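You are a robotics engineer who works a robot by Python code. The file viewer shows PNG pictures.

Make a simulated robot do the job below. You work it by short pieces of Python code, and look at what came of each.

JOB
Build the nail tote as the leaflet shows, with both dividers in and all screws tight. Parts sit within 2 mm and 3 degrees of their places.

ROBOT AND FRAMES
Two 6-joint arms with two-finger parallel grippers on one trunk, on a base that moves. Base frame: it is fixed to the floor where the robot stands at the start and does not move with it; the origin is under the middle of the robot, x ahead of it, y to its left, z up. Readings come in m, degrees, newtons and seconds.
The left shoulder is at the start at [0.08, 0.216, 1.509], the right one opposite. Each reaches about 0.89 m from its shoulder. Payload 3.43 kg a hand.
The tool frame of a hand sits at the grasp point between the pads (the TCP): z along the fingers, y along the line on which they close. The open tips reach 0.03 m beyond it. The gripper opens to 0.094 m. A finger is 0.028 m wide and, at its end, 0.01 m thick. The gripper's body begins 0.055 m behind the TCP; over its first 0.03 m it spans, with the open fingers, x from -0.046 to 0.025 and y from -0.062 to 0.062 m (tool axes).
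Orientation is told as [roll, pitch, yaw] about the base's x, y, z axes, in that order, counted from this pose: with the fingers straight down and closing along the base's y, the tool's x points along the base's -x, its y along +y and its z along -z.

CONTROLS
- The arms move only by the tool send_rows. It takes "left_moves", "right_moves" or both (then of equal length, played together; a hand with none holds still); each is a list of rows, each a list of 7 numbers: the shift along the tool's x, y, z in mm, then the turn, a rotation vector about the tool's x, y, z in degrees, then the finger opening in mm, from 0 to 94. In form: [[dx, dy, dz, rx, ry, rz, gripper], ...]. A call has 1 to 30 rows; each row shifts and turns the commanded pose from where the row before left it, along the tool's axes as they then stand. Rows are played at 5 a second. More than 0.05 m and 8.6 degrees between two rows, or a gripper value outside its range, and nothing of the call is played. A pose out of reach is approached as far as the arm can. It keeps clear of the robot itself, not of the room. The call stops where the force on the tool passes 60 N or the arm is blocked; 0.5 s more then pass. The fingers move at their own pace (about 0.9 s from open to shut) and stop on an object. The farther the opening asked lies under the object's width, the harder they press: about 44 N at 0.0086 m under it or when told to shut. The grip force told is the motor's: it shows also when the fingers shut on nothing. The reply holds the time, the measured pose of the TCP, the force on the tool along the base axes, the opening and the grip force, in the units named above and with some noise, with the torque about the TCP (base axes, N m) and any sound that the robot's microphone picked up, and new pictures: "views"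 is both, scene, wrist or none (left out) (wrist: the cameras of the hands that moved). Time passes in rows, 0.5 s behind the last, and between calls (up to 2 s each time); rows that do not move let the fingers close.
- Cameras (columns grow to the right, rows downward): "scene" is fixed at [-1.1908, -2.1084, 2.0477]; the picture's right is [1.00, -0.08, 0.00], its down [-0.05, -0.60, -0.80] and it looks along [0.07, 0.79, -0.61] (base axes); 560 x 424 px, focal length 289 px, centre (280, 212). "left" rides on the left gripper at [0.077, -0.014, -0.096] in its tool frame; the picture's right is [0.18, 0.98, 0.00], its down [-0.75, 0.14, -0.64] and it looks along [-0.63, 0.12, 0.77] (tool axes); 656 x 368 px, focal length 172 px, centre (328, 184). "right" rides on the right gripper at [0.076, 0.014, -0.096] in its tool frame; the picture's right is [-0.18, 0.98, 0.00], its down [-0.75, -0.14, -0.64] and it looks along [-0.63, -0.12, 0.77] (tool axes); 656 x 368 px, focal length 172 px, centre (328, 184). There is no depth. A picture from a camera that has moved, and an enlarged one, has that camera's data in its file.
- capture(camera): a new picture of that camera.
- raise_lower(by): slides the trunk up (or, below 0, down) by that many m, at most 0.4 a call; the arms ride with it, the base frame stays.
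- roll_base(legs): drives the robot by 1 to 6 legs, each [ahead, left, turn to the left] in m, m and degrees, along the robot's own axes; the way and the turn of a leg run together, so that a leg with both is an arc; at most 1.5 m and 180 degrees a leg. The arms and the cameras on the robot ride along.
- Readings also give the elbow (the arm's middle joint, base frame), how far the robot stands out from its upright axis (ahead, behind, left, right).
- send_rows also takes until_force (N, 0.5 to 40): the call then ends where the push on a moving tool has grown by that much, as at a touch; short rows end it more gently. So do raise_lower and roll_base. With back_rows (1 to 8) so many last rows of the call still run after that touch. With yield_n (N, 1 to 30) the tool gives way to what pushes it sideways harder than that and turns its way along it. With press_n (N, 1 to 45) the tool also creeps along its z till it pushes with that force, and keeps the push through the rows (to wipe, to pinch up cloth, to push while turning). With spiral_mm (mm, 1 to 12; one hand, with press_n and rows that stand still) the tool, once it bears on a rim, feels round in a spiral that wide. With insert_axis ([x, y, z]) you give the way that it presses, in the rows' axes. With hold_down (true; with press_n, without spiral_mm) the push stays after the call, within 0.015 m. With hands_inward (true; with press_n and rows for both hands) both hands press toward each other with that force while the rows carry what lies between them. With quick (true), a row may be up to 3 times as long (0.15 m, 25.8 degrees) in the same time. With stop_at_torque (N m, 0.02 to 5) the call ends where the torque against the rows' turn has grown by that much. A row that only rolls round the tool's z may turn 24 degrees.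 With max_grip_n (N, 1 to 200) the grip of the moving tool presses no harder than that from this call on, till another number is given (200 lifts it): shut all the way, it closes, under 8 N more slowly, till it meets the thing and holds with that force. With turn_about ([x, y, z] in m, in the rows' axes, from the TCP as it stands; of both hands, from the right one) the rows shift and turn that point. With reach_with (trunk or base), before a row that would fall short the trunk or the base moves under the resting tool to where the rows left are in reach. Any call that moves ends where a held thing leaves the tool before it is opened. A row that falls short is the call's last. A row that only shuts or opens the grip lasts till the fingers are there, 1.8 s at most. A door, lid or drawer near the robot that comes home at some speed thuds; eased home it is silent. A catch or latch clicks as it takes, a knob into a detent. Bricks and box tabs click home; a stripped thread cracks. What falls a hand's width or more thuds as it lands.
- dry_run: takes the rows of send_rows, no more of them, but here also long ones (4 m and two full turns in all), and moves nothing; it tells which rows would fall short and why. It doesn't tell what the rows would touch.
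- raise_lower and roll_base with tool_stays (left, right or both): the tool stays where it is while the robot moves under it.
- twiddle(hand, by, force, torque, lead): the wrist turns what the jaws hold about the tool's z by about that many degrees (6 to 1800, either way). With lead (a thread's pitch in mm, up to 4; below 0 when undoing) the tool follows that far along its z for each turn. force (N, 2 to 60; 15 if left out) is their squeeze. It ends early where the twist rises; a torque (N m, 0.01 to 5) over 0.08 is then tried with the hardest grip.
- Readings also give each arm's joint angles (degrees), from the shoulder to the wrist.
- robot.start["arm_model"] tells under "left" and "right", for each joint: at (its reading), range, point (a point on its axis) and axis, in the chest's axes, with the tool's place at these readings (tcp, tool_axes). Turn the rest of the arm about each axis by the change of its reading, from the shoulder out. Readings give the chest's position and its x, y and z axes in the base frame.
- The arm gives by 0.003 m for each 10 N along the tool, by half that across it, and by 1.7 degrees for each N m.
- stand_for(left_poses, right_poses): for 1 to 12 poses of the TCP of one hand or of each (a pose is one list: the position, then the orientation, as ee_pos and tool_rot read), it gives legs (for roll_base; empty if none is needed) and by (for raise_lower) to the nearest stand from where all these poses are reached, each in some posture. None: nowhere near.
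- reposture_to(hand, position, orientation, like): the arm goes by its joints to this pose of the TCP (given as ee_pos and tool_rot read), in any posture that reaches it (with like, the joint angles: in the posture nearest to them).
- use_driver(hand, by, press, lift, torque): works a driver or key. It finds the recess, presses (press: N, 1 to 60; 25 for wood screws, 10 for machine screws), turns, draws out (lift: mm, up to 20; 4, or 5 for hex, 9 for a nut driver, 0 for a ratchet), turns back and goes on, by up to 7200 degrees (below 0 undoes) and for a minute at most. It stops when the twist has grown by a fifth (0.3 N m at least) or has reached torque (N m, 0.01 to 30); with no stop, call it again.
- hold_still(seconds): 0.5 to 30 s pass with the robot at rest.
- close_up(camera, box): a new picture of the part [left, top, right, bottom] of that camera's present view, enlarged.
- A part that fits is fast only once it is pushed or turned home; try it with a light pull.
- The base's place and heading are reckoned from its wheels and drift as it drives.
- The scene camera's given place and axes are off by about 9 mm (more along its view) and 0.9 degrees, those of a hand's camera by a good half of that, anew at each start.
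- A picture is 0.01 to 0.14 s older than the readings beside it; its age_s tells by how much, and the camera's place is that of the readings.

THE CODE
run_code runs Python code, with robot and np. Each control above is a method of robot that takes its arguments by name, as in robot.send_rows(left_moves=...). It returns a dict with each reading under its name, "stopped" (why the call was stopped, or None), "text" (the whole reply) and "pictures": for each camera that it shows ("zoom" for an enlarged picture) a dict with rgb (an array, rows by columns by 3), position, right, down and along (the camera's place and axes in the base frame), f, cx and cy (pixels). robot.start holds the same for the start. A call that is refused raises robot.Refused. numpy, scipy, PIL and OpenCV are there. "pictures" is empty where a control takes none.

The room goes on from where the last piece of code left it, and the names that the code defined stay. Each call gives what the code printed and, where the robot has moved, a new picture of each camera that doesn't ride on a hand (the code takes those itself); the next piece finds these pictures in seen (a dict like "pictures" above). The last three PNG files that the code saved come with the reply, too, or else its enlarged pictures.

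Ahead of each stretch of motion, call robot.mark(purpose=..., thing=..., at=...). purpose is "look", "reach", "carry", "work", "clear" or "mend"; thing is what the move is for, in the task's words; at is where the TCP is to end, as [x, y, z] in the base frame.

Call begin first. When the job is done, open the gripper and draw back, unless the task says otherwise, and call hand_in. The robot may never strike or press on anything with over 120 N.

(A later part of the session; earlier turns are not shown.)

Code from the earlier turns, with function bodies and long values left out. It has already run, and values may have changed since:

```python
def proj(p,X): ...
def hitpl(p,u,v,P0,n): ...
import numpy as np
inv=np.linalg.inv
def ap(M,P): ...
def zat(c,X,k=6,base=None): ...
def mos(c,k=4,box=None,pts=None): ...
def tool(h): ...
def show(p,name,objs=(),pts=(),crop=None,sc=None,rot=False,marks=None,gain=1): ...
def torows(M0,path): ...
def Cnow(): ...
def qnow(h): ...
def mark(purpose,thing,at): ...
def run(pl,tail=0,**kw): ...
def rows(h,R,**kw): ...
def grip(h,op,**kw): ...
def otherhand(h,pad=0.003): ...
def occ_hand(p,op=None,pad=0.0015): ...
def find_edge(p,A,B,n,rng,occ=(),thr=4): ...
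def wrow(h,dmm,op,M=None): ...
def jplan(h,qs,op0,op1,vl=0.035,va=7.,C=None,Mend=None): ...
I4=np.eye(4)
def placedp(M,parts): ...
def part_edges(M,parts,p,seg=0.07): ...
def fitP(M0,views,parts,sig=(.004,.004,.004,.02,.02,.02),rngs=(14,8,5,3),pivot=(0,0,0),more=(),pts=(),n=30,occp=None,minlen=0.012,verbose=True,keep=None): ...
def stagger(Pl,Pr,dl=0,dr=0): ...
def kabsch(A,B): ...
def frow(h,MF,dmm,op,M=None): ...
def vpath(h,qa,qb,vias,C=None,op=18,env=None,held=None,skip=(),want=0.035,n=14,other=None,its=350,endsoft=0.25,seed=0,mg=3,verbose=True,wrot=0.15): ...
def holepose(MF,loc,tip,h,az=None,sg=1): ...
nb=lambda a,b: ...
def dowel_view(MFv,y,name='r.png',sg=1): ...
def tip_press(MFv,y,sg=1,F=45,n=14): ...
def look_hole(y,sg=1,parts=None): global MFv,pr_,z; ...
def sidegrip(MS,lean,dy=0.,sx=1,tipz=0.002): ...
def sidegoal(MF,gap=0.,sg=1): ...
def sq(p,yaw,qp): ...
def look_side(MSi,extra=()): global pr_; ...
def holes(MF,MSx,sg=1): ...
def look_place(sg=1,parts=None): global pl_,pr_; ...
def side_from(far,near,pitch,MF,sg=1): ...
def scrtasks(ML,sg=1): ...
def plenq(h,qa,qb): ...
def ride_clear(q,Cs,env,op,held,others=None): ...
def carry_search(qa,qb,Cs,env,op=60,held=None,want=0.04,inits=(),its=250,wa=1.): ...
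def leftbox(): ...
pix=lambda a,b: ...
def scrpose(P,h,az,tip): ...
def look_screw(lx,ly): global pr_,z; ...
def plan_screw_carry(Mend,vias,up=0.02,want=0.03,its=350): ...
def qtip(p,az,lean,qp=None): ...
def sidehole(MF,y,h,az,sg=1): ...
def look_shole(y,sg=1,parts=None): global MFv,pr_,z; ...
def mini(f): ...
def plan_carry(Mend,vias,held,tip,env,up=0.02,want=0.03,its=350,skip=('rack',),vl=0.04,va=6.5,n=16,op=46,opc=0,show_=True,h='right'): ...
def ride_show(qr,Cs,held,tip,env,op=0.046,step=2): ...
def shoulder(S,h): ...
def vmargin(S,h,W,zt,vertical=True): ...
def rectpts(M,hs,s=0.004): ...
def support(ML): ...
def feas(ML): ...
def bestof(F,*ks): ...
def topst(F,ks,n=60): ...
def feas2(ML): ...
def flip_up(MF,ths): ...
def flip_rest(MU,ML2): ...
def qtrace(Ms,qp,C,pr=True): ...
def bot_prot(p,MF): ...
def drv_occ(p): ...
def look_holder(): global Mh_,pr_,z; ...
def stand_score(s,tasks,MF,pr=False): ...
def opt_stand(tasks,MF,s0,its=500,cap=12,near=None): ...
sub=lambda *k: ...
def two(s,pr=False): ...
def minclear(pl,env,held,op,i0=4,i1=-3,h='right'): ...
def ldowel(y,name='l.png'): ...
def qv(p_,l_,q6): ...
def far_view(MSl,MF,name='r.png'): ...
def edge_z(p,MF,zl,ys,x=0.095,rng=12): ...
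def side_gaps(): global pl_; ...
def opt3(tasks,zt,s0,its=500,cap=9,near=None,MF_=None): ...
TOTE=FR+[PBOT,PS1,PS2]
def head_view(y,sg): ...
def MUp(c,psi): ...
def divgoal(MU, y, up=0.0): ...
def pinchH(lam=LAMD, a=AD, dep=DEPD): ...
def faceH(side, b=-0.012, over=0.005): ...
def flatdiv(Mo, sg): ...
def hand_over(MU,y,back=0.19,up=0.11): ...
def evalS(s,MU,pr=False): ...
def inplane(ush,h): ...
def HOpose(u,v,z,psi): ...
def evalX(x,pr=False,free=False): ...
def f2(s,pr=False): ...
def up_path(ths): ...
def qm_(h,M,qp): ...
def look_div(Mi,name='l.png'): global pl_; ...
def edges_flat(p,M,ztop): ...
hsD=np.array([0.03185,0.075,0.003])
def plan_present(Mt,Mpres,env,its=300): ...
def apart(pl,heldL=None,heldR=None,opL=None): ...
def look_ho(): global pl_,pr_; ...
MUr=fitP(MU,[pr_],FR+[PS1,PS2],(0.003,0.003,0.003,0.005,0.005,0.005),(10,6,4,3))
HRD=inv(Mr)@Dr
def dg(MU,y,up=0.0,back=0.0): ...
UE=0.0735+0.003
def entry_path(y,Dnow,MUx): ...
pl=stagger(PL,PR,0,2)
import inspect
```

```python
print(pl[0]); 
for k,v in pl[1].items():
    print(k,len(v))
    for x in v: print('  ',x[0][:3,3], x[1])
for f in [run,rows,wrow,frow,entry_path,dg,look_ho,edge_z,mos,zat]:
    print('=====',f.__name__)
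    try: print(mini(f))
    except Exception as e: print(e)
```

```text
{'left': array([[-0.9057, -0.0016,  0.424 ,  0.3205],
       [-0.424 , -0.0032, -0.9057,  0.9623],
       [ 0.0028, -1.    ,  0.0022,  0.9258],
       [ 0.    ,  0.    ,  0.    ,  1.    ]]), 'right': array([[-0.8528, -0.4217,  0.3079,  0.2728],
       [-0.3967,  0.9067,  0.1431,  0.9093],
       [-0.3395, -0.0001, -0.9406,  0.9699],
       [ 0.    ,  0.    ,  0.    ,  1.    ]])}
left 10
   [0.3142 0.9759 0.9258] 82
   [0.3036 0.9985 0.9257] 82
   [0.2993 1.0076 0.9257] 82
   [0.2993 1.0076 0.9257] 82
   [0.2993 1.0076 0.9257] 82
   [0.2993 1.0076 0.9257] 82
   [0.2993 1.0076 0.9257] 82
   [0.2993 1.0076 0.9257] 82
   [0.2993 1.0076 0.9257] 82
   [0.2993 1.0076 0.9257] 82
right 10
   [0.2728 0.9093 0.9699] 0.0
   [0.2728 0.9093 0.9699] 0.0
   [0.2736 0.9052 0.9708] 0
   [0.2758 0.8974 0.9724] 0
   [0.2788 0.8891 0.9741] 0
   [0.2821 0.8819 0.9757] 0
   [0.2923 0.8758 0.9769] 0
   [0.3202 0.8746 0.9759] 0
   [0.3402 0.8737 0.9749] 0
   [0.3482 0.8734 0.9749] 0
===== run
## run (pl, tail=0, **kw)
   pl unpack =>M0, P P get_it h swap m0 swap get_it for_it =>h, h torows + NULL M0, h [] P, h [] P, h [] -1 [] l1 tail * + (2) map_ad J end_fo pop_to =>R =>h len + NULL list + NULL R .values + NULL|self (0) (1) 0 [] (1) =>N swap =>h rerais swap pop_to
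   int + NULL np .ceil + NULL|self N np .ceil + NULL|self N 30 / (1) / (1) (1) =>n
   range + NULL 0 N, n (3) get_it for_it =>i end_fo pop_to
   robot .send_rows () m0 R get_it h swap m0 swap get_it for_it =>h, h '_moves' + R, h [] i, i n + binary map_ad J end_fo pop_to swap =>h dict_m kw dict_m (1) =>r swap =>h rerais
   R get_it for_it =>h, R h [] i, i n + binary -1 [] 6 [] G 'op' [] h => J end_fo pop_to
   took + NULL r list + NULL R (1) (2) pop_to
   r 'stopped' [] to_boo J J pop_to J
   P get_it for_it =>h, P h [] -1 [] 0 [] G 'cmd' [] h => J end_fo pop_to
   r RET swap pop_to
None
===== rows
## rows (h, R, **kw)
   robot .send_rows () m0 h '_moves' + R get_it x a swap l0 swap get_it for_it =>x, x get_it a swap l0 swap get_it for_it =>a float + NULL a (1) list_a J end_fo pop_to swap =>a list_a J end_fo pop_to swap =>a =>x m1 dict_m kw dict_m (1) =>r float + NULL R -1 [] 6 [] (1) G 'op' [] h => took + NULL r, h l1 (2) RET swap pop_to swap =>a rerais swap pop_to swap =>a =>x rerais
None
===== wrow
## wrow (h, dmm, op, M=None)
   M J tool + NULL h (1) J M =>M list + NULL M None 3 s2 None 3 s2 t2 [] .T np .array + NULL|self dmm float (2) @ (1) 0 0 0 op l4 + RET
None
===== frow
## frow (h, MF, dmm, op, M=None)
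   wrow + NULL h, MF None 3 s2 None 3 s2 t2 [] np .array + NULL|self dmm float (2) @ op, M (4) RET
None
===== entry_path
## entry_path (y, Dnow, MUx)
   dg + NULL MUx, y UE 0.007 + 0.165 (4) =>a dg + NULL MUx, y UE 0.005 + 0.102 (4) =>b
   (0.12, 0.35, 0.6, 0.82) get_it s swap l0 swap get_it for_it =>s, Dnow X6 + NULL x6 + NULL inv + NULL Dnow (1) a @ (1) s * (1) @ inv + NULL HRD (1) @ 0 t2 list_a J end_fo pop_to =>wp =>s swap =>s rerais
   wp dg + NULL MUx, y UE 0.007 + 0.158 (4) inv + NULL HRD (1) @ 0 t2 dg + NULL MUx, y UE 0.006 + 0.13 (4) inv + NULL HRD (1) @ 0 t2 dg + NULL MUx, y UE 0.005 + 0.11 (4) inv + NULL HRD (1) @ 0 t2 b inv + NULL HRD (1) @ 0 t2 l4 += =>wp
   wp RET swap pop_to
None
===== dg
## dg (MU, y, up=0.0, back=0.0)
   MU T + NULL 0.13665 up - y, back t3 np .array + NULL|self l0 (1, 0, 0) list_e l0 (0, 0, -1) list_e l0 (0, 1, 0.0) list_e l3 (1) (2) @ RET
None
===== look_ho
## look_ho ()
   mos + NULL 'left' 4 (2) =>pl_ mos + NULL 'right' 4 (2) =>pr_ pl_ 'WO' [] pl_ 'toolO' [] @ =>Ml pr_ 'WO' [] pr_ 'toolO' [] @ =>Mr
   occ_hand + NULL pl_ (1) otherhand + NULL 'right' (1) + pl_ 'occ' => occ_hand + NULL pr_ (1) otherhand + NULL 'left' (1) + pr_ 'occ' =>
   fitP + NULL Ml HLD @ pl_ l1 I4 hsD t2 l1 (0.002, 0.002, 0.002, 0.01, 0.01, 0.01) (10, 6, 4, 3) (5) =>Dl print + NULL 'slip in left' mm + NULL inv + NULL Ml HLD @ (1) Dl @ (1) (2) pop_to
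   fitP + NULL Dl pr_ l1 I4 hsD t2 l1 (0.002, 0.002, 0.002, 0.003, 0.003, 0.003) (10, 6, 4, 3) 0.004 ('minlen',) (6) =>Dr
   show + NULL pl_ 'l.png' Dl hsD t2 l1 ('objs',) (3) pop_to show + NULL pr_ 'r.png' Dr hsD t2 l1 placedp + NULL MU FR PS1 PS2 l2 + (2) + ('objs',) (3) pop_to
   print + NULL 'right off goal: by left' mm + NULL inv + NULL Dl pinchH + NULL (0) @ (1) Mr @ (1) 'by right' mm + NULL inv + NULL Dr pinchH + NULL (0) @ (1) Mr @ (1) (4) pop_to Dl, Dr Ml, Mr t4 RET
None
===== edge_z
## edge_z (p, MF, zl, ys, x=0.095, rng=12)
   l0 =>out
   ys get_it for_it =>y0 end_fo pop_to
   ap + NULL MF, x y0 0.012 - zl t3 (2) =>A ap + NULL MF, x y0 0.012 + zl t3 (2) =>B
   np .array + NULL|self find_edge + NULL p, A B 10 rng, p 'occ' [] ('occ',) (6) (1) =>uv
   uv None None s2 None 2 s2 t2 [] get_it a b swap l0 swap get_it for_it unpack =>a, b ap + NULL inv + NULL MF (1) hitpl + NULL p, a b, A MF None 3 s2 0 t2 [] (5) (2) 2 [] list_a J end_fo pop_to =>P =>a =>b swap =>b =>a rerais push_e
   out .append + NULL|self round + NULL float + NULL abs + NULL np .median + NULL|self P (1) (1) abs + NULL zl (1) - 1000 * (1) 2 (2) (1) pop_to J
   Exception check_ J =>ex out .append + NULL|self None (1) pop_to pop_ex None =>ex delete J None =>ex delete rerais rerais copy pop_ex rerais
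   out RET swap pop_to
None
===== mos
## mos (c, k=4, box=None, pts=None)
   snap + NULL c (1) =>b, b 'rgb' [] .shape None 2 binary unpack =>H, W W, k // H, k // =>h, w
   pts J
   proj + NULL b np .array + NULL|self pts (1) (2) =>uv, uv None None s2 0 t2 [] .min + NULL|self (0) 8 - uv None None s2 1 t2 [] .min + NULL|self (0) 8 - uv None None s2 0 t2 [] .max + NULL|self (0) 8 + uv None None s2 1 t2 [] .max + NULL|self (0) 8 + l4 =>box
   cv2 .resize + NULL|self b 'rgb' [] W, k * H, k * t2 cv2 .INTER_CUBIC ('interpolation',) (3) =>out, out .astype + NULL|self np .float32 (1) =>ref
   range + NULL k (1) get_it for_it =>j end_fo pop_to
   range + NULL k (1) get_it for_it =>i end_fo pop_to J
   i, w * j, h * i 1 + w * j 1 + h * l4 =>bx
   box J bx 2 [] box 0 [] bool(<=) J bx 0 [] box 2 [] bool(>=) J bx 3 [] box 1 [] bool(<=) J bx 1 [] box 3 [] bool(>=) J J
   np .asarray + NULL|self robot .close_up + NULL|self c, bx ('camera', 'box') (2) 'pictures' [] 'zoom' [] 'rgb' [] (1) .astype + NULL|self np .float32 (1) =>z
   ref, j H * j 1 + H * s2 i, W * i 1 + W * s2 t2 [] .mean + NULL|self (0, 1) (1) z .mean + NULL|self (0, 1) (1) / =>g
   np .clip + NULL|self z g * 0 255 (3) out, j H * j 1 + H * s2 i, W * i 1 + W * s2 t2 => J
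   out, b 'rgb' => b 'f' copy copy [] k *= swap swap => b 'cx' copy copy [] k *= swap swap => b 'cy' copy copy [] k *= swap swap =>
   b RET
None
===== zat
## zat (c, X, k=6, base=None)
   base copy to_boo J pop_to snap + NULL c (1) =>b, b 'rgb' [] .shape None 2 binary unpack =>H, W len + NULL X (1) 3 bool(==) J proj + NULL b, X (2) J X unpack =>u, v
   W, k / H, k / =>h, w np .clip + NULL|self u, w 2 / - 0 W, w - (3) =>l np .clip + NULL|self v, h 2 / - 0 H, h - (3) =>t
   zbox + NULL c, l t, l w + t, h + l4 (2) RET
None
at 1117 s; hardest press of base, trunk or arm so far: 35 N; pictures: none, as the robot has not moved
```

```python
mark('carry','first divider',pl[1]['right'][-1][0][:3,3])
r=run(pl,tail=1)
print(r['stopped']); print(r['text'][:900])
pr_=mos('right',4); pl_=mos('left',4)
Mr=tool('right'); Dn=Mr@HRD
show(pr_,'r.png',objs=[(Dn,hsD)]+placedp(MUr,TOTE))
show(pl_,'l.png',objs=[(Dn,hsD)]+placedp(MUr,TOTE))
```

```text
t 1119.0 stopped: None | chest z 1.4229
   left tcp [ 297.1 1005.4  925.6] F [-0.  -1.1  0.2] Tq [ 0.01 -0.01  0.01] w 81.8 g 0.1 q [ 25.   3.  69.  88. -95. -18.]
   right tcp [350.7 873.6 975.1] F [ 0.  -0.3 -0.6] Tq [ 0.01 -0.    0.04] w 4.7 g 43.7 q [-36.  14.  98. -14. -98.  41.]
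None
t: 1119.0
left_ee_pos: [0.3884, 0.2772, 0.9271]
left_tool_rot: [-90.2, 0.3, 37.7]
left_force: [0.2, -1.1, 0.2]
left_wrist_torque: [0.01, -0.01, 0.01]
left_grip_width: 0.0818
left_grip_force: 0.1
left_joint angles: [24.6, 2.8, 0.0, 68.6, 88.4, -95.1, -18.4]
left_elbow: [0.0515, 0.2404, 1.0631]
right_ee_pos: [0.4686, 0.1592, 0.9758]
right_tool_rot: [-0.1, -20.2, 10.0]
right_force: [0.1, -0.3, -0.6]
right_wrist_torque: [0.01, 0.0, 0.04]
right_grip_width: 0.0047
right_grip_force: 43.7
right_joint angles: [-36.0, 14.1, 0.0, 98.5, -14.1, -97.6, 40.8]
right_elbow: [0.2216, -0.1008, 1.0809]
left joints allow a turn about the tool's z of: [150.0, -190.0]
right joints allow a turn about the tool's z of: [130.0, -210.0]
trunk travel left (down, up): [-0.754, 0.086]
robot x, y, heading: [0.0001, -0.0263, 18.4]
stands out: [0.524, 0.381, 0.411, 0.35]
chest position: [0.004, -0.0261, 1.4229]
chest axe
at 1119 s; hardest press of base, trunk or arm so far: 35 N; pictures: scene, r.png, l.png
```

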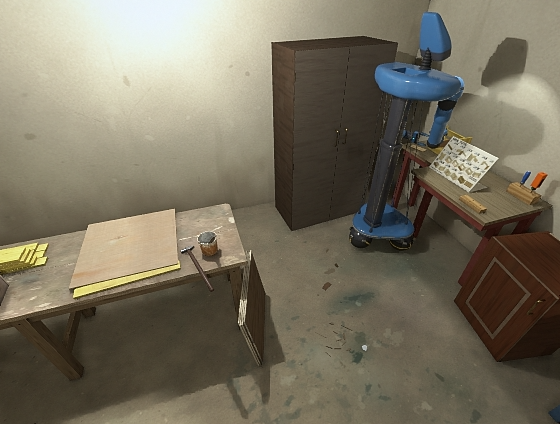

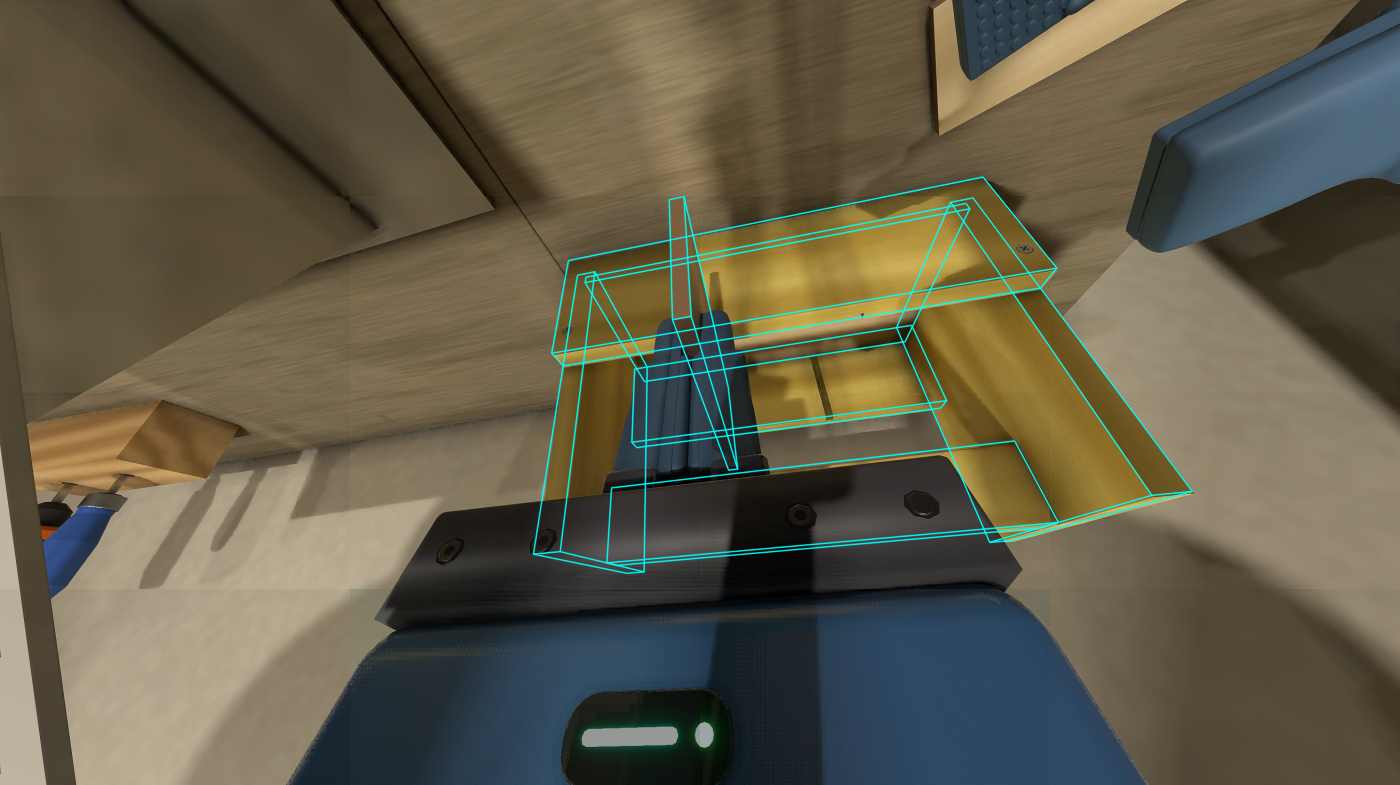

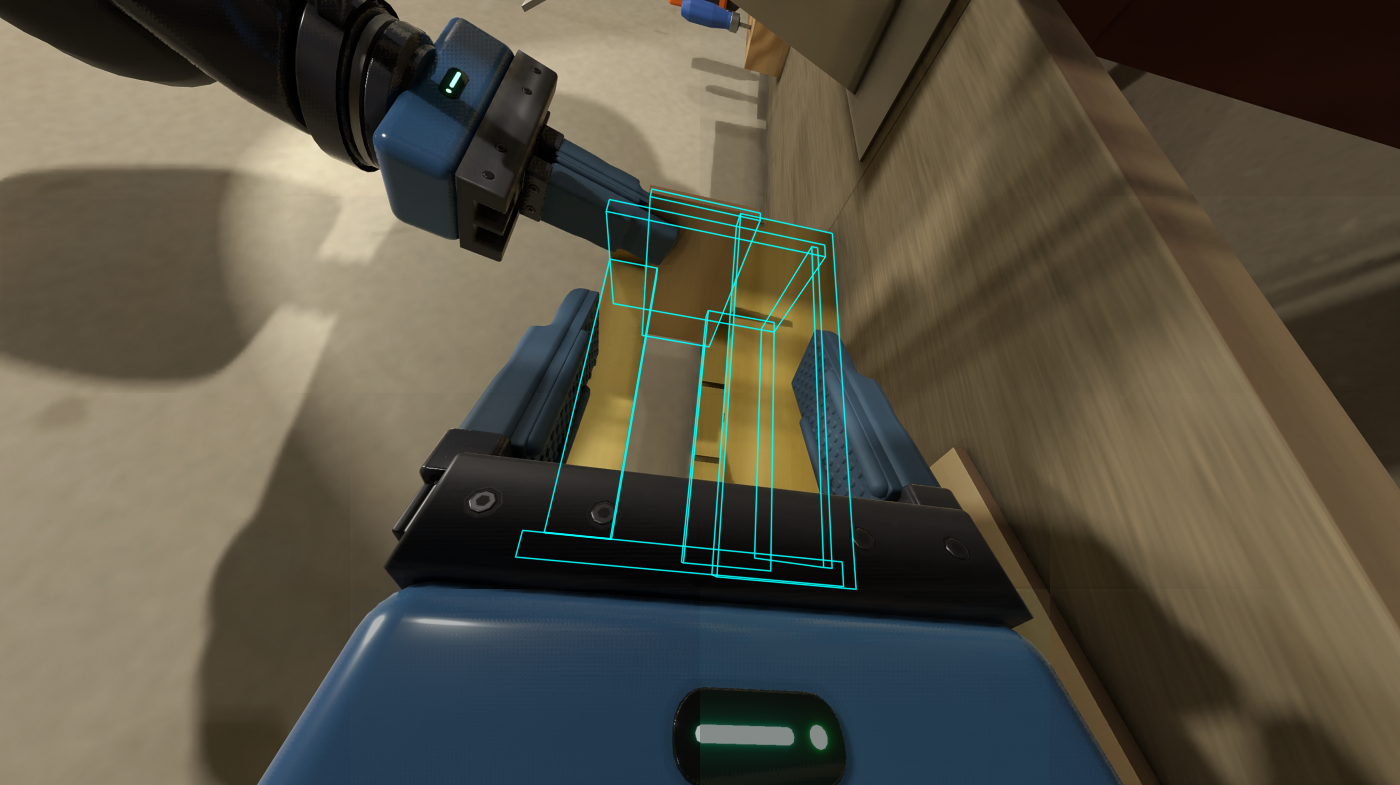

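```python
def meas(pr_,pl_,MU0,verbose=True):
    Mr=pr_['WO']@pr_['toolO']; D0=Mr@HRD
    pr_['occ']=occ_hand(pr_)+otherhand('left'); pl_['occ']=occ_hand(pl_)+otherhand('right')
    out={}
    for nm,p in (('r',pr_),('l',pl_)):
        Mt=fitP(MU0,[p],TOTE,sig=(0.002,0.003,0.003,0.01,0.004,0.004),rngs=(10,6,4,3),occp=[(D0,hsD)],verbose=verbose)
        Dd=fitP(D0,[p],[(I4,hsD)],sig=(0.001,0.001,0.001,0.003,0.003,0.003),rngs=(8,5,4,3),minlen=0.004,occp=placedp(Mt,TOTE),verbose=verbose)
        out[nm]=(Mt,Dd)
    return out
print(mini(fitP))
```

```text
## fitP (M0, views, parts, sig=(0.004, 0.004, 0.004, 0.02, 0.02, 0.02), rngs=(14, 8, 5, 3), pivot=(0, 0, 0), more=(), pts=(), n=30, occp=None, minlen=0.012, verbose=True, keep=None)
   T + NULL pivot (1) =>Pv M0 Pv t2 <c> make_f set_fu =>Mx
   views get_it p e swap l0 swap get_it for_it =>p part_edges + NULL M0 parts, p (3) get_it e swap l0 swap get_it for_it =>e np .linalg .norm + NULL|self e 0 [] e 1 [] - (1) minlen bool(>) J J keep J keep e (0) to_boo J J e list_a J end_fo pop_to swap =>e list + NULL more (1) + list_a J end_fo pop_to swap =>e =>p =>EL swap =>e rerais swap pop_to swap =>e =>p rerais
   occp J parts J occp =>occp
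   EL Mx occp views t4 <c> make_f set_fu =>model
   len + NULL pts (1) to_boo J Mx pts t2 <c> make_f set_fu J None =>ex
   fit + NULL model np .zeros + NULL|self 6 (1) sig, rngs n ex verbose ('n', 'extra', 'verbose') (7) unpack =>x =>sd
   verbose to_boo J print + NULL '  delta' mm + NULL X6 + NULL x (1) (1) 'sd' np .round + NULL|self sd np .r_ 1000 l1 3 * 57.3 l1 3 * t2 [] * 2 (2) ex to_boo J np .round + NULL|self ex x (1) 0.3 * 1 (2) J '' (5) pop_to
   Mx x (1) RET swap pop_to
None
at 1119 s; hardest press of base, trunk or arm so far: 35 N; pictures: none, as the robot has not moved
```

```python
def meas(views,MU0,verbose=True):
    out={}
    for nm,p in views.items():
        D0=tool('right')@HRD if nm!='right' else p['WO']@p['toolO']@HRD
        p['occ']=occ_hand(p)+otherhand('left' if nm=='right' else 'right')
        Mt=fitP(MU0,[p],TOTE,sig=(0.002,0.003,0.003,0.01,0.004,0.004),rngs=(10,6,4,3),occp=TOTE+[(inv(MU0)@D0,hsD)],verbose=verbose)
        Dd=fitP(D0,[p],[(I4,hsD)],sig=(0.001,0.001,0.001,0.003,0.003,0.003),rngs=(8,5,4,3),minlen=0.004,occp=[(I4,hsD)]+[(inv(D0)@M,hs) for M,hs in placedp(Mt,TOTE)],verbose=verbose)
        out[nm]=(Mt,Dd)
    return out
def rel(Mt,Dd,y):
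    # divider pose against the seated pose, in tote axes
    G0=dg(Mt,y,0,0); R=Mt[:3,:3]
    d=R.T@(Dd[:3,3]-G0[:3,3])*1000
    from scipy.spatial.transform import Rotation as Ro
    w=R.T@Ro.from_matrix(Dd[:3,:3]@G0[:3,:3].T).as_rotvec()*57.3
    return np.round(np.r_[d,w],2)
o=meas({'right':pr_,'left':pl_},MUr)
for k,(Mt,Dd) in o.items(): print(k,rel(Mt,Dd,0.045))
print('nominal',rel(MUr,tool('right')@HRD,0.045), rel(MUr,dg(MUr,0.045,UE+0.005,0.102),0.045))
show(pr_,'r.png',objs=[(o['right'][1],hsD)]+placedp(o['right'][0],TOTE),crop=[950,300,2300,1100])
show(pl_,'l.png',objs=[(o['left'][1],hsD)]+placedp(o['left'][0],TOTE),crop=[1000,300,1700,950])
```

```text
fit n 687 median px 0.06 inliers 0.96
  delta [-0.99 -0.83 -0.7  -0.08  0.05  0.04] sd [0.02 0.02 0.02 0.01 0.01 0.01] 
fit n 70 median px 0.23 inliers 0.79
  delta [-0.04  0.7  -0.07  0.17  0.    0.31] sd [0.44 0.25 0.09 0.07 0.05 0.13] 
fit n 334 median px 0.22 inliers 0.91
  delta [-0.21  0.71  1.87 -1.2  -0.14 -0.25] sd [0.03 0.22 0.14 0.09 0.02 0.03] 
fit n 138 median px 0.12 inliers 0.99
  delta [-0.95  2.26 -0.84  0.31  0.15 -0.03] sd [0.03 0.14 0.12 0.04 0.09 0.03] 
right [-80.94   0.15 100.93   0.1   -0.21  -0.16]
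left [-82.52  -2.3  100.58   1.36   0.32   0.29]
nominal [-81.84  -0.56  99.41  -0.16   0.15  -0.11] [-81.5  -0.  102.    0.    0.    0. ]
at 1119 s; hardest press of base, trunk or arm so far: 35 N; pictures: r.png, l.png
```

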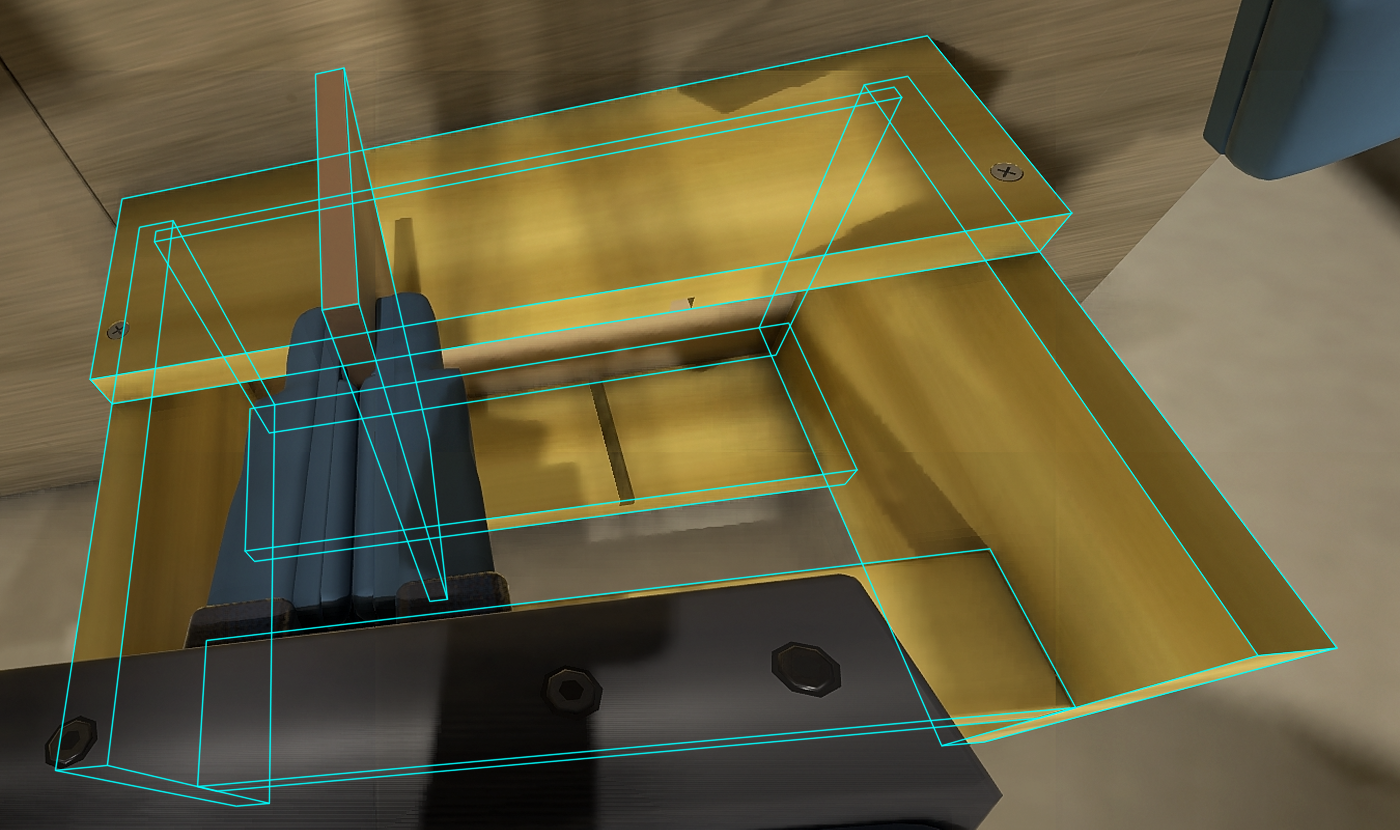

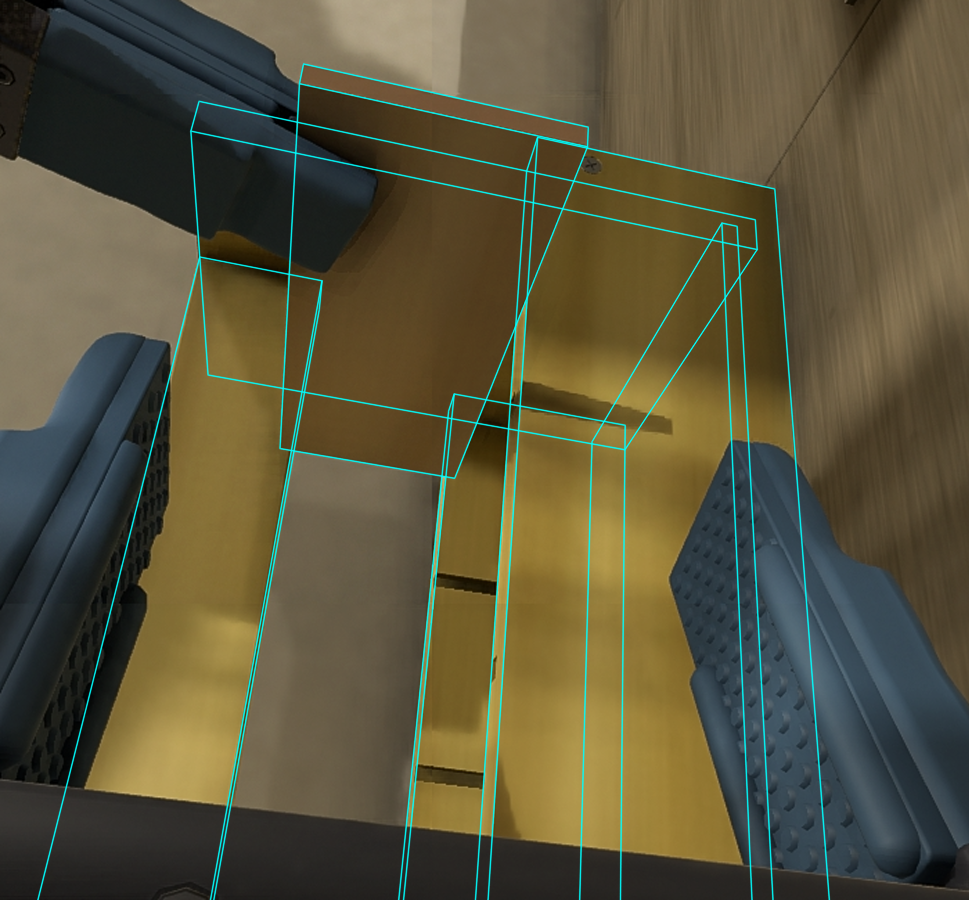

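```python
Mt=o['right'][0]
mark('carry','first divider',(dg(Mt,0.045,UE,0)@inv(HRD))[:3,3])
R=[frow('right',Mt,[2.5,0,-2],0),frow('right',Mt,[2.3,-0.1,-4],0),frow('right',Mt,[0,0,-5],0)]+[frow('right',Mt,[0,0,-15],0)]*5+[frow('right',Mt,[0,0,-10],0),frow('right',Mt,[0,0,-4.5],0),[0,0,0,0,0,0,0]]
r=rows('right',R,until_force=3)
pr_=mos('right',4); pl_=mos('left',4)
o=meas({'right':pr_,'left':pl_},MUr)
for k,(Mt,Dd) in o.items(): print(k,rel(Mt,Dd,0.045))
print('nominal',rel(MUr,tool('right')@HRD,0.045))
show(pr_,'r.png',objs=[(o['right'][1],hsD)]+placedp(o['right'][0],TOTE),crop=[750,0,2400,1100])
show(pl_,'l.png',objs=[(o['left'][1],hsD)]+placedp(o['left'][0],TOTE),crop=[1000,300,1700,950])
```

```text
t 1123.5 stopped: None | chest z 1.4229
   right tcp [450.2 870.1 971.2] F [-0.6 -0.1 -0.9] Tq [-0.01  0.03  0.02] w 4.7 g 44.4 q [-28.  26.  80. -12. -89.  35.]
fit n 726 median px 0.12 inliers 0.94
  delta [-1.69  0.06  0.01  0.16  0.07  0.12] sd [0.01 0.02 0.01 0.01 0.01 0.01] 
fit n 71 median px 0.13 inliers 0.83
  delta [-0.29  0.8   0.01  0.12  0.1   0.23] sd [0.44 0.24 0.09 0.06 0.05 0.12] 
fit n 466 median px 0.19 inliers 0.90
  delta [-0.16 -0.6   1.69 -0.72 -0.15 -0.11] sd [0.02 0.09 0.12 0.07 0.02 0.01] 
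fit n 134 median px 0.13 inliers 0.98
  delta [ 0.11  1.38 -0.03  0.11  0.05  0.12] sd [0.04 0.28 0.16 0.05 0.1  0.04] 
right [-76.47  -1.15   0.53   0.02  -0.16  -0.06]
left [-77.78  -0.2   -0.11   0.9    0.18   0.11]
nominal [-77.96  -0.95  -0.21   0.07   0.15  -0.04]
at 1124 s; hardest press of base, trunk or arm so far: 35 N; pictures: scene, r.png, l.png
```

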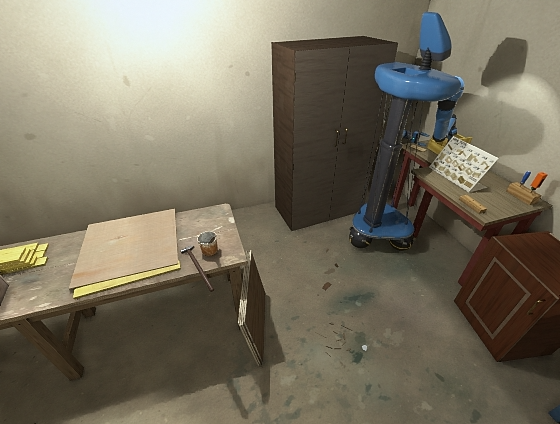

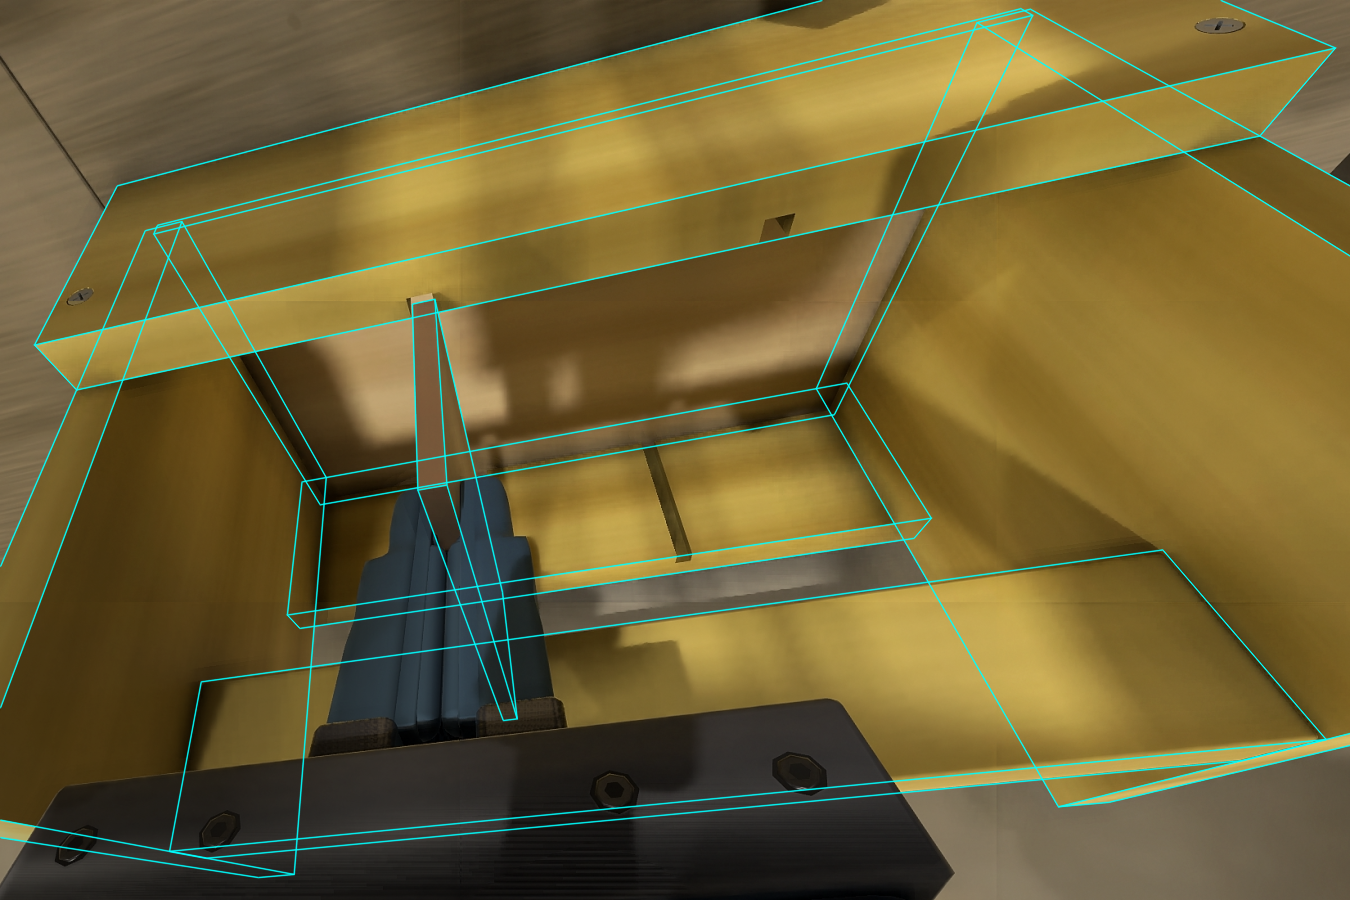

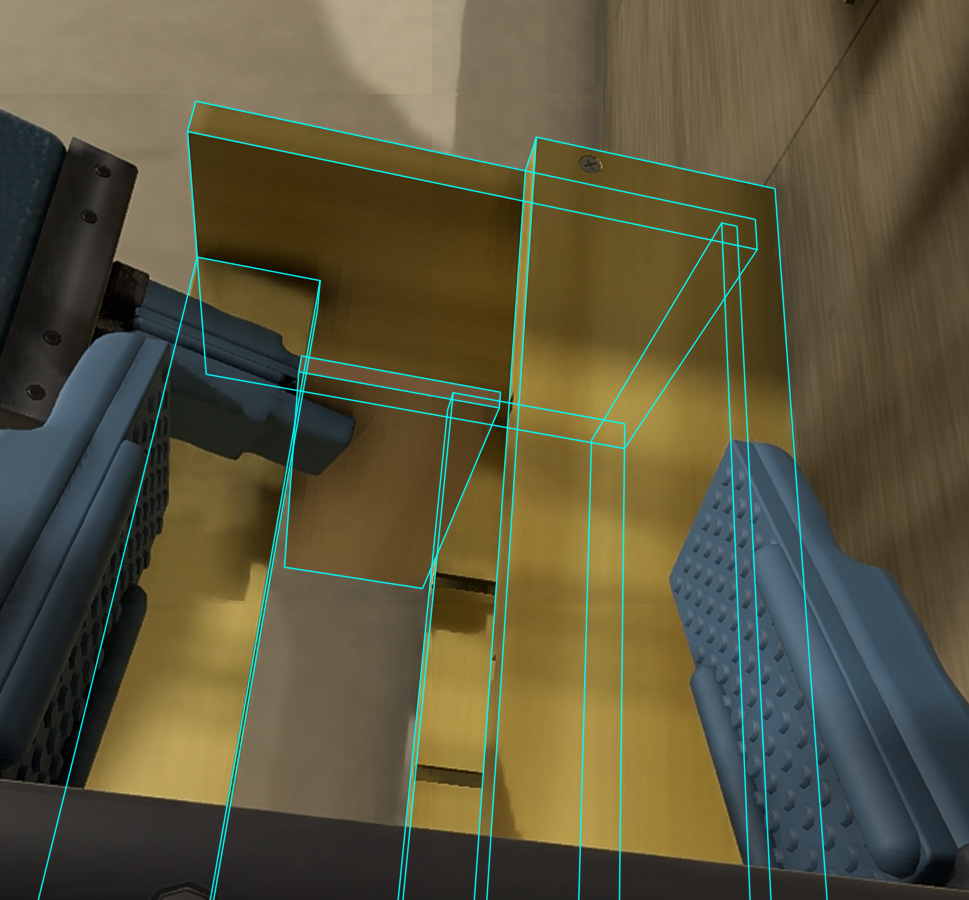

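```python
from PIL import Image, ImageDraw
def groove_pts(Mt,y,s):
    return [ap(Mt,(0.095,y+a*0.00345,s*b)) for a,b in ((-1,0.070),(-1,0.07545),(1,0.07545),(1,0.070))]
def div_pts(Mt,Dd,s):
    # bottom corners of the end on side s (tote z sign)
    P=[ap(Dd,(a*hsD[0],b*hsD[1],c*hsD[2])) for a in(-1,1) for b in(-1,1) for c in (-1,1)]
    L=[ap(inv(Mt),p) for p in P]; cz=np.mean([l[2] for l in L]); cx=np.mean([l[0] for l in L])
    return [p for p,l in zip(P,L) if (l[2]-cz)*s>0 and l[0]>cx]
def tile(p,Mt,Dd,y,s,half=45,sc=7,draw=True):
    c=proj(p,ap(Mt,(0.095,y,s*0.074))); c=np.ravel(c)
    x0,y0=int(c[0]-half),int(c[1]-half)
    im=np.clip(p['rgb'][max(y0,0):y0+2*half,max(x0,0):x0+2*half].astype(float),0,255)
    im=np.clip(im/np.percentile(im,99)*255,0,255).astype(np.uint8)
    I=Image.fromarray(im).resize((im.shape[1]*sc,im.shape[0]*sc),Image.BICUBIC); d=ImageDraw.Draw(I)
    f=lambda X:tuple((np.ravel(proj(p,X))[:2]-[x0,y0])*sc)
    if draw:
        for X in groove_pts(Mt,y,s):
            u,v=f(X); d.ellipse([u-2,v-2,u+2,v+2],fill=(0,255,255))
        for X in div_pts(Mt,Dd,s):
            u,v=f(X); d.ellipse([u-2,v-2,u+2,v+2],fill=(255,0,0))
    return I
print(hsD)
a=tile(pr_,*o['right'],0.045,1); b=tile(pl_,*o['left'],0.045,-1); c=tile(pl_,*o['left'],0.045,1); d_=tile(pr_,*o['right'],-0.045,1)
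W=Image.new('RGB',(1260,1260)); W.paste(a,(0,0)); W.paste(b,(630,0)); W.paste(c,(630,630)); W.paste(d_,(0,630)); W.save('t.png')
```

```text
[0.0319 0.075  0.003 ]
at 1124 s; hardest press of base, trunk or arm so far: 35 N; pictures: t.png
```

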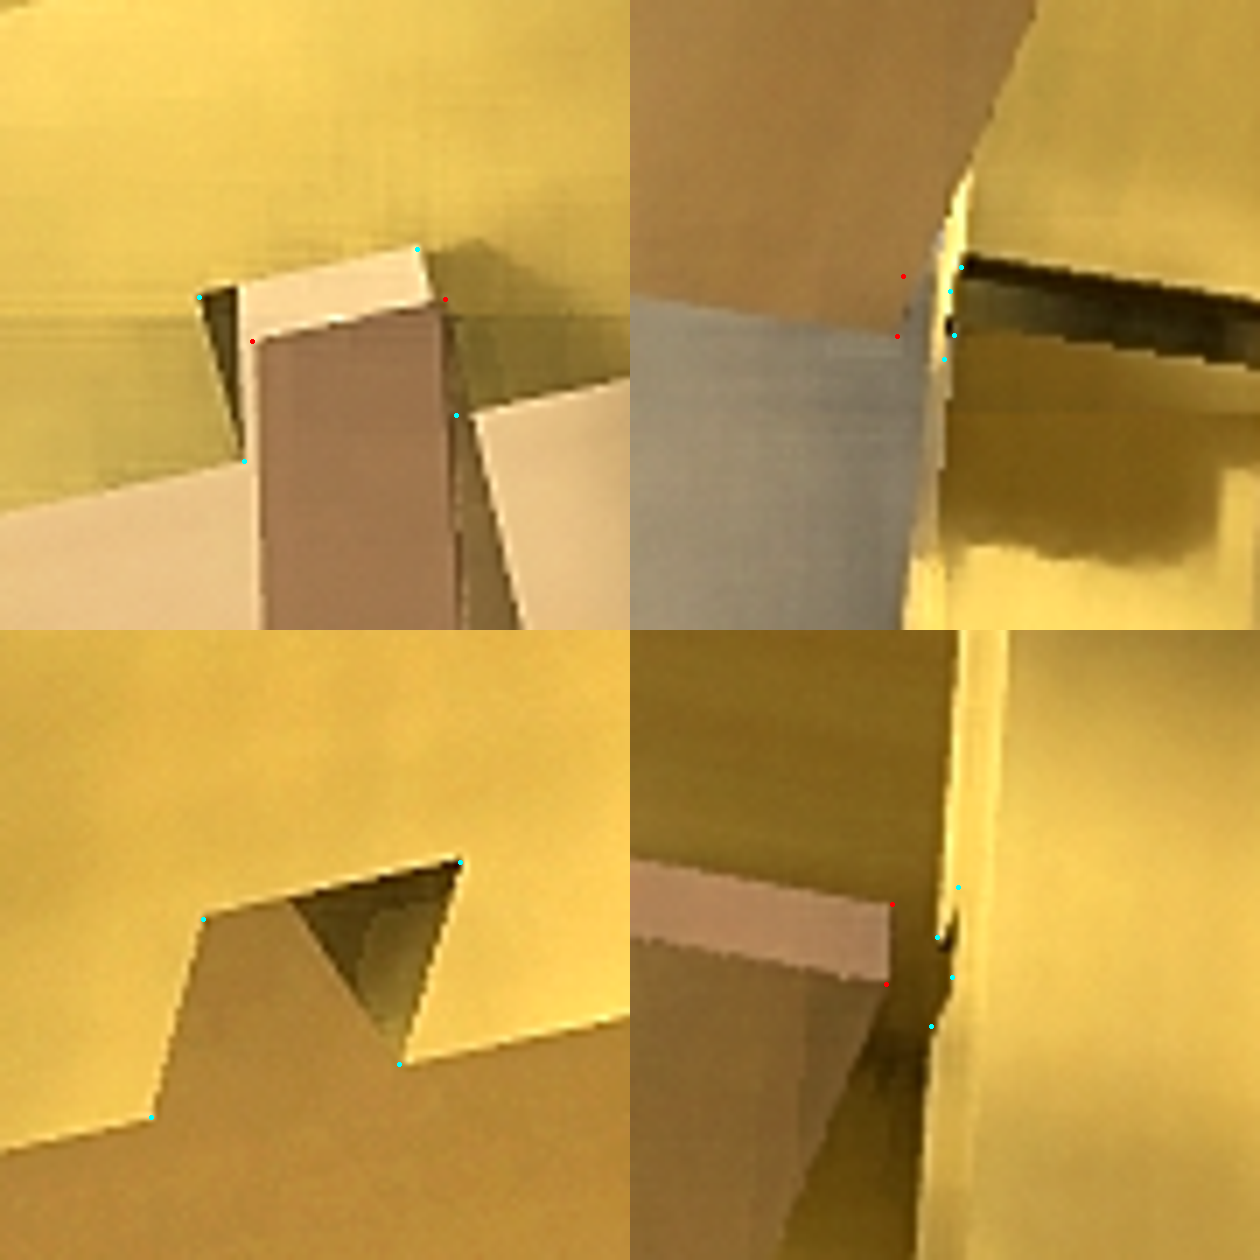

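```python
print(pr_.keys()); print(mini(proj))
def reframe(p,A):
    q=dict(p)
    q['position']=ap(A,p['position'])
    for k in('right','down','along'): q[k]=A[:3,:3]@np.array(p[k])
    return q
```

```text
dict_keys(['position', 'right', 'down', 'along', 'f', 'cx', 'cy', 'age_s', 'rgb', 'raw', 'cam', 'WO', 'toolO', 'occ'])
## proj (p, X)
   np .asarray + NULL|self X float (2) np .array + NULL|self p 'position' [] (1) - =>X
   X np .array + NULL|self p 'along' [] (1) @ =>z
   np .stack + NULL|self p 'cx' [] p 'f' [] X np .array + NULL|self p 'right' [] (1) @ * z / + p 'cy' [] p 'f' [] X np .array + NULL|self p 'down' [] (1) @ * z / + l2 -1 (2) RET
None
at 1124 s; hardest press of base, trunk or arm so far: 35 N; pictures: none, as the robot has not moved
```

```python
def reframe(p,A):
    q=dict(p)
    q['position']=ap(A,p['position'])
    for k in('right','down','along'): q[k]=A[:3,:3]@np.array(p[k])
    return q
print(type(pr_['occ']),len(pr_['occ']),type(pr_['occ'][0]), pr_['occ'][0])
def joint(o,pr_,pl_,y):
    Mt,Dd=o['right']; A=Mt@inv(o['left'][0])
    ql=reframe(pl_,A); ql['occ']=[(A@M,hs) for M,hs in pl_['occ']]
    Dj=fitP(Dd,[pr_,ql],[(I4,hsD)],sig=(0.002,0.002,0.002,0.01,0.01,0.01),rngs=(6,4,3,3),minlen=0.004,occp=[(I4,hsD)]+[(inv(Dd)@M,hs) for M,hs in placedp(Mt,TOTE)])
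    return Dj,ql
Dj,ql=joint(o,pr_,pl_,0.045)
Mt=o['right'][0]
print(rel(Mt,Dj,0.045))
for s in(1,-1): print(s,[np.round((ap(inv(Mt),X)-[0.095,0.045,0])*1000,2) for X in div_pts(Mt,Dj,s)])
a=tile(pr_,Mt,Dj,0.045,1); b=tile(ql,Mt,Dj,0.045,-1); c=tile(ql,Mt,Dj,0.045,1)
W=Image.new('RGB',(1260,1260)); W.paste(a,(0,0)); W.paste(b,(630,0)); W.paste(c,(630,630)); W.save('t.png')
```

```text
<class 'list'> 15 <class 'tuple'> (array([[-0.9371,  0.0484,  0.3456,  0.4328],
       [ 0.0454,  0.9988, -0.0167,  0.86  ],
       [-0.346 ,  0.0001, -0.9382,  1.0172],
       [ 0.    ,  0.    ,  0.    ,  1.    ]]), array([0.0175, 0.011 , 0.0085]))
fit n 209 median px 0.35 inliers 0.74
  delta [-1.31  0.65 -0.61  0.65 -0.11 -0.37] sd [0.04 0.06 0.04 0.03 0.04 0.03] 
[-77.79  -0.53   1.18   0.68   0.21  -0.17]
1 [array([-4.  ,  1.49, 76.09]), array([-4.02, -4.51, 76.02])]
-1 [array([ -4.55,   3.26, -73.9 ]), array([ -4.57,  -2.74, -73.97])]
at 1124 s; hardest press of base, trunk or arm so far: 35 N; pictures: t.png
```

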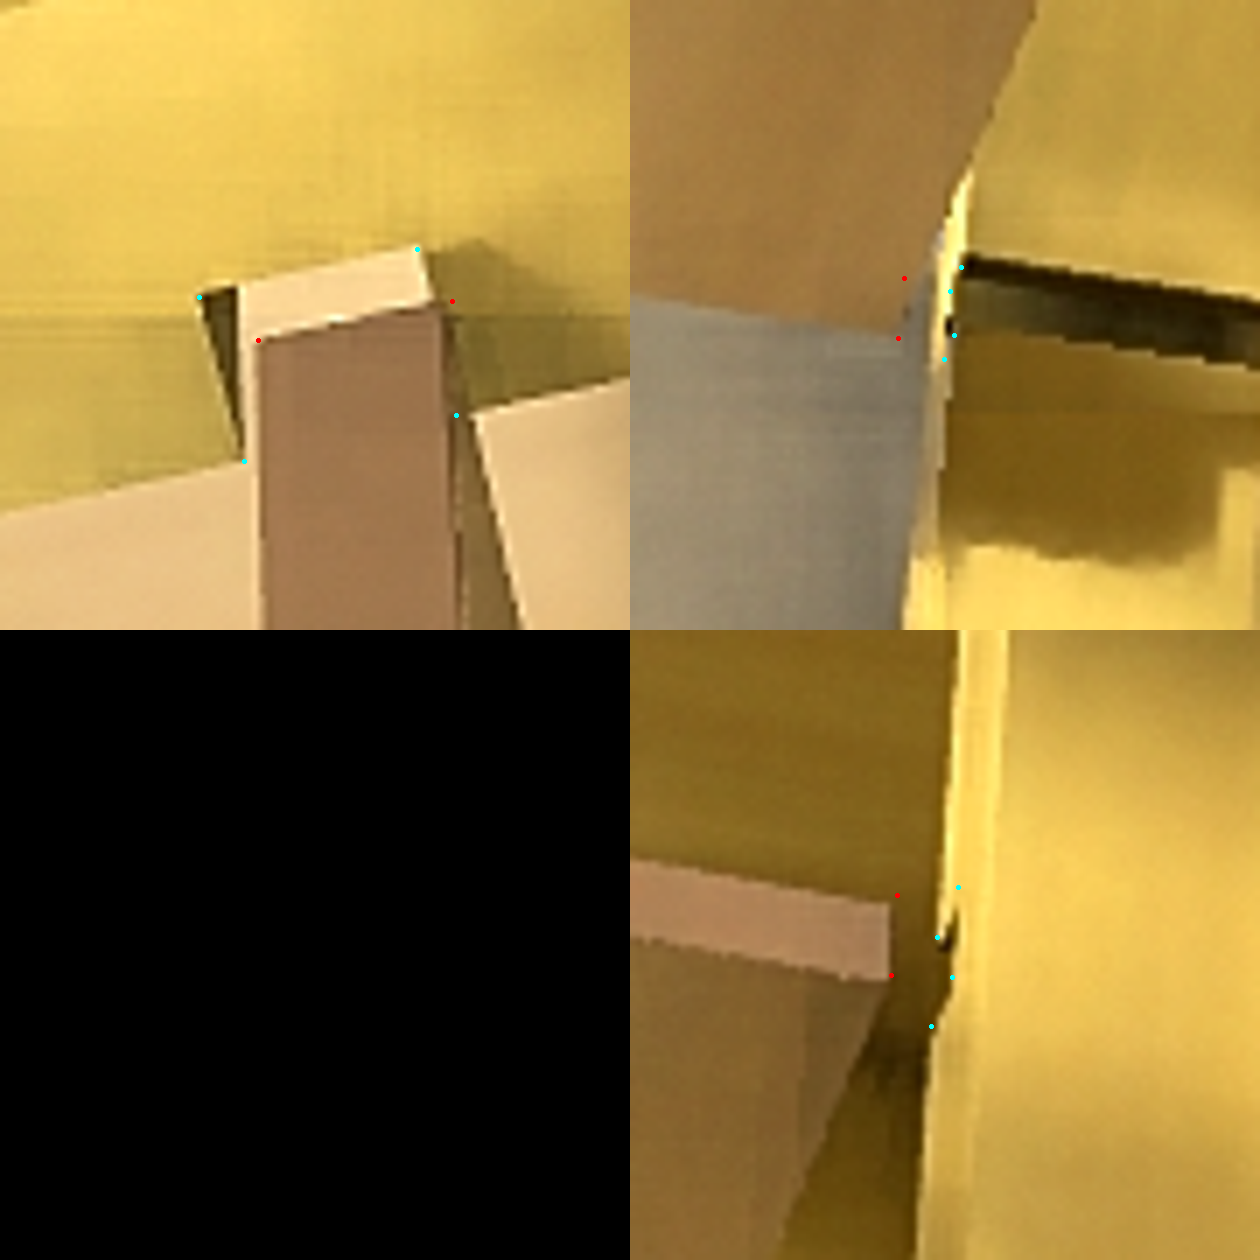

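```python
e_=part_edges(MUr,TOTE,pl_); print(e_[0])
GE=[(np.array([0.097,y+a*0.00345,-0.070]),np.array([0.16,y+a*0.00345,-0.070])) for y in(0.045,-0.045) for a in(-1,1)]
for A_,B_ in GE:
    uv=np.array(find_edge(pl_,ap(o['left'][0],A_),ap(o['left'][0],A_+[0.03,0,0]),8,3))
    Mt_=o['left'][0]
    print(A_, [round((ap(inv(Mt_),hitpl(pl_,a,b,ap(Mt_,A_),Mt_[:3,2]))[1]-A_[1])*1000,2) for a,b in uv[:,:2]] if len(uv) else None)
show(pl_,'l.png',pts=[ap(Mt_,A_+[dx,0,0]) for A_,B_ in GE for dx in(0,0.015,0.03)],crop=[1250,550,1450,900])
```

```text
(array([-0.025, -0.135, -0.009]), array([ 0.025, -0.135, -0.009]))
[ 0.097   0.0415 -0.07  ] [np.float64(1.24), np.float64(1.47), np.float64(1.43), np.float64(1.48), np.float64(1.45), np.float64(1.52), np.float64(1.44), np.float64(1.29)]
[ 0.097   0.0485 -0.07  ] [np.float64(1.32), np.float64(1.31), np.float64(1.33), np.float64(1.32), np.float64(1.34), np.float64(1.34), np.float64(1.31), np.float64(1.25)]
[ 0.097  -0.0485 -0.07  ] [np.float64(1.39), np.float64(1.4), np.float64(1.37), np.float64(1.41), np.float64(1.37), np.float64(1.41), np.float64(1.46), np.float64(1.35)]
[ 0.097  -0.0415 -0.07  ] [np.float64(1.28), np.float64(1.31), np.float64(1.31), np.float64(1.3), np.float64(1.29), np.float64(1.33), np.float64(1.34), np.float64(1.35)]
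at 1124 s; hardest press of base, trunk or arm so far: 35 N; pictures: l.png
```

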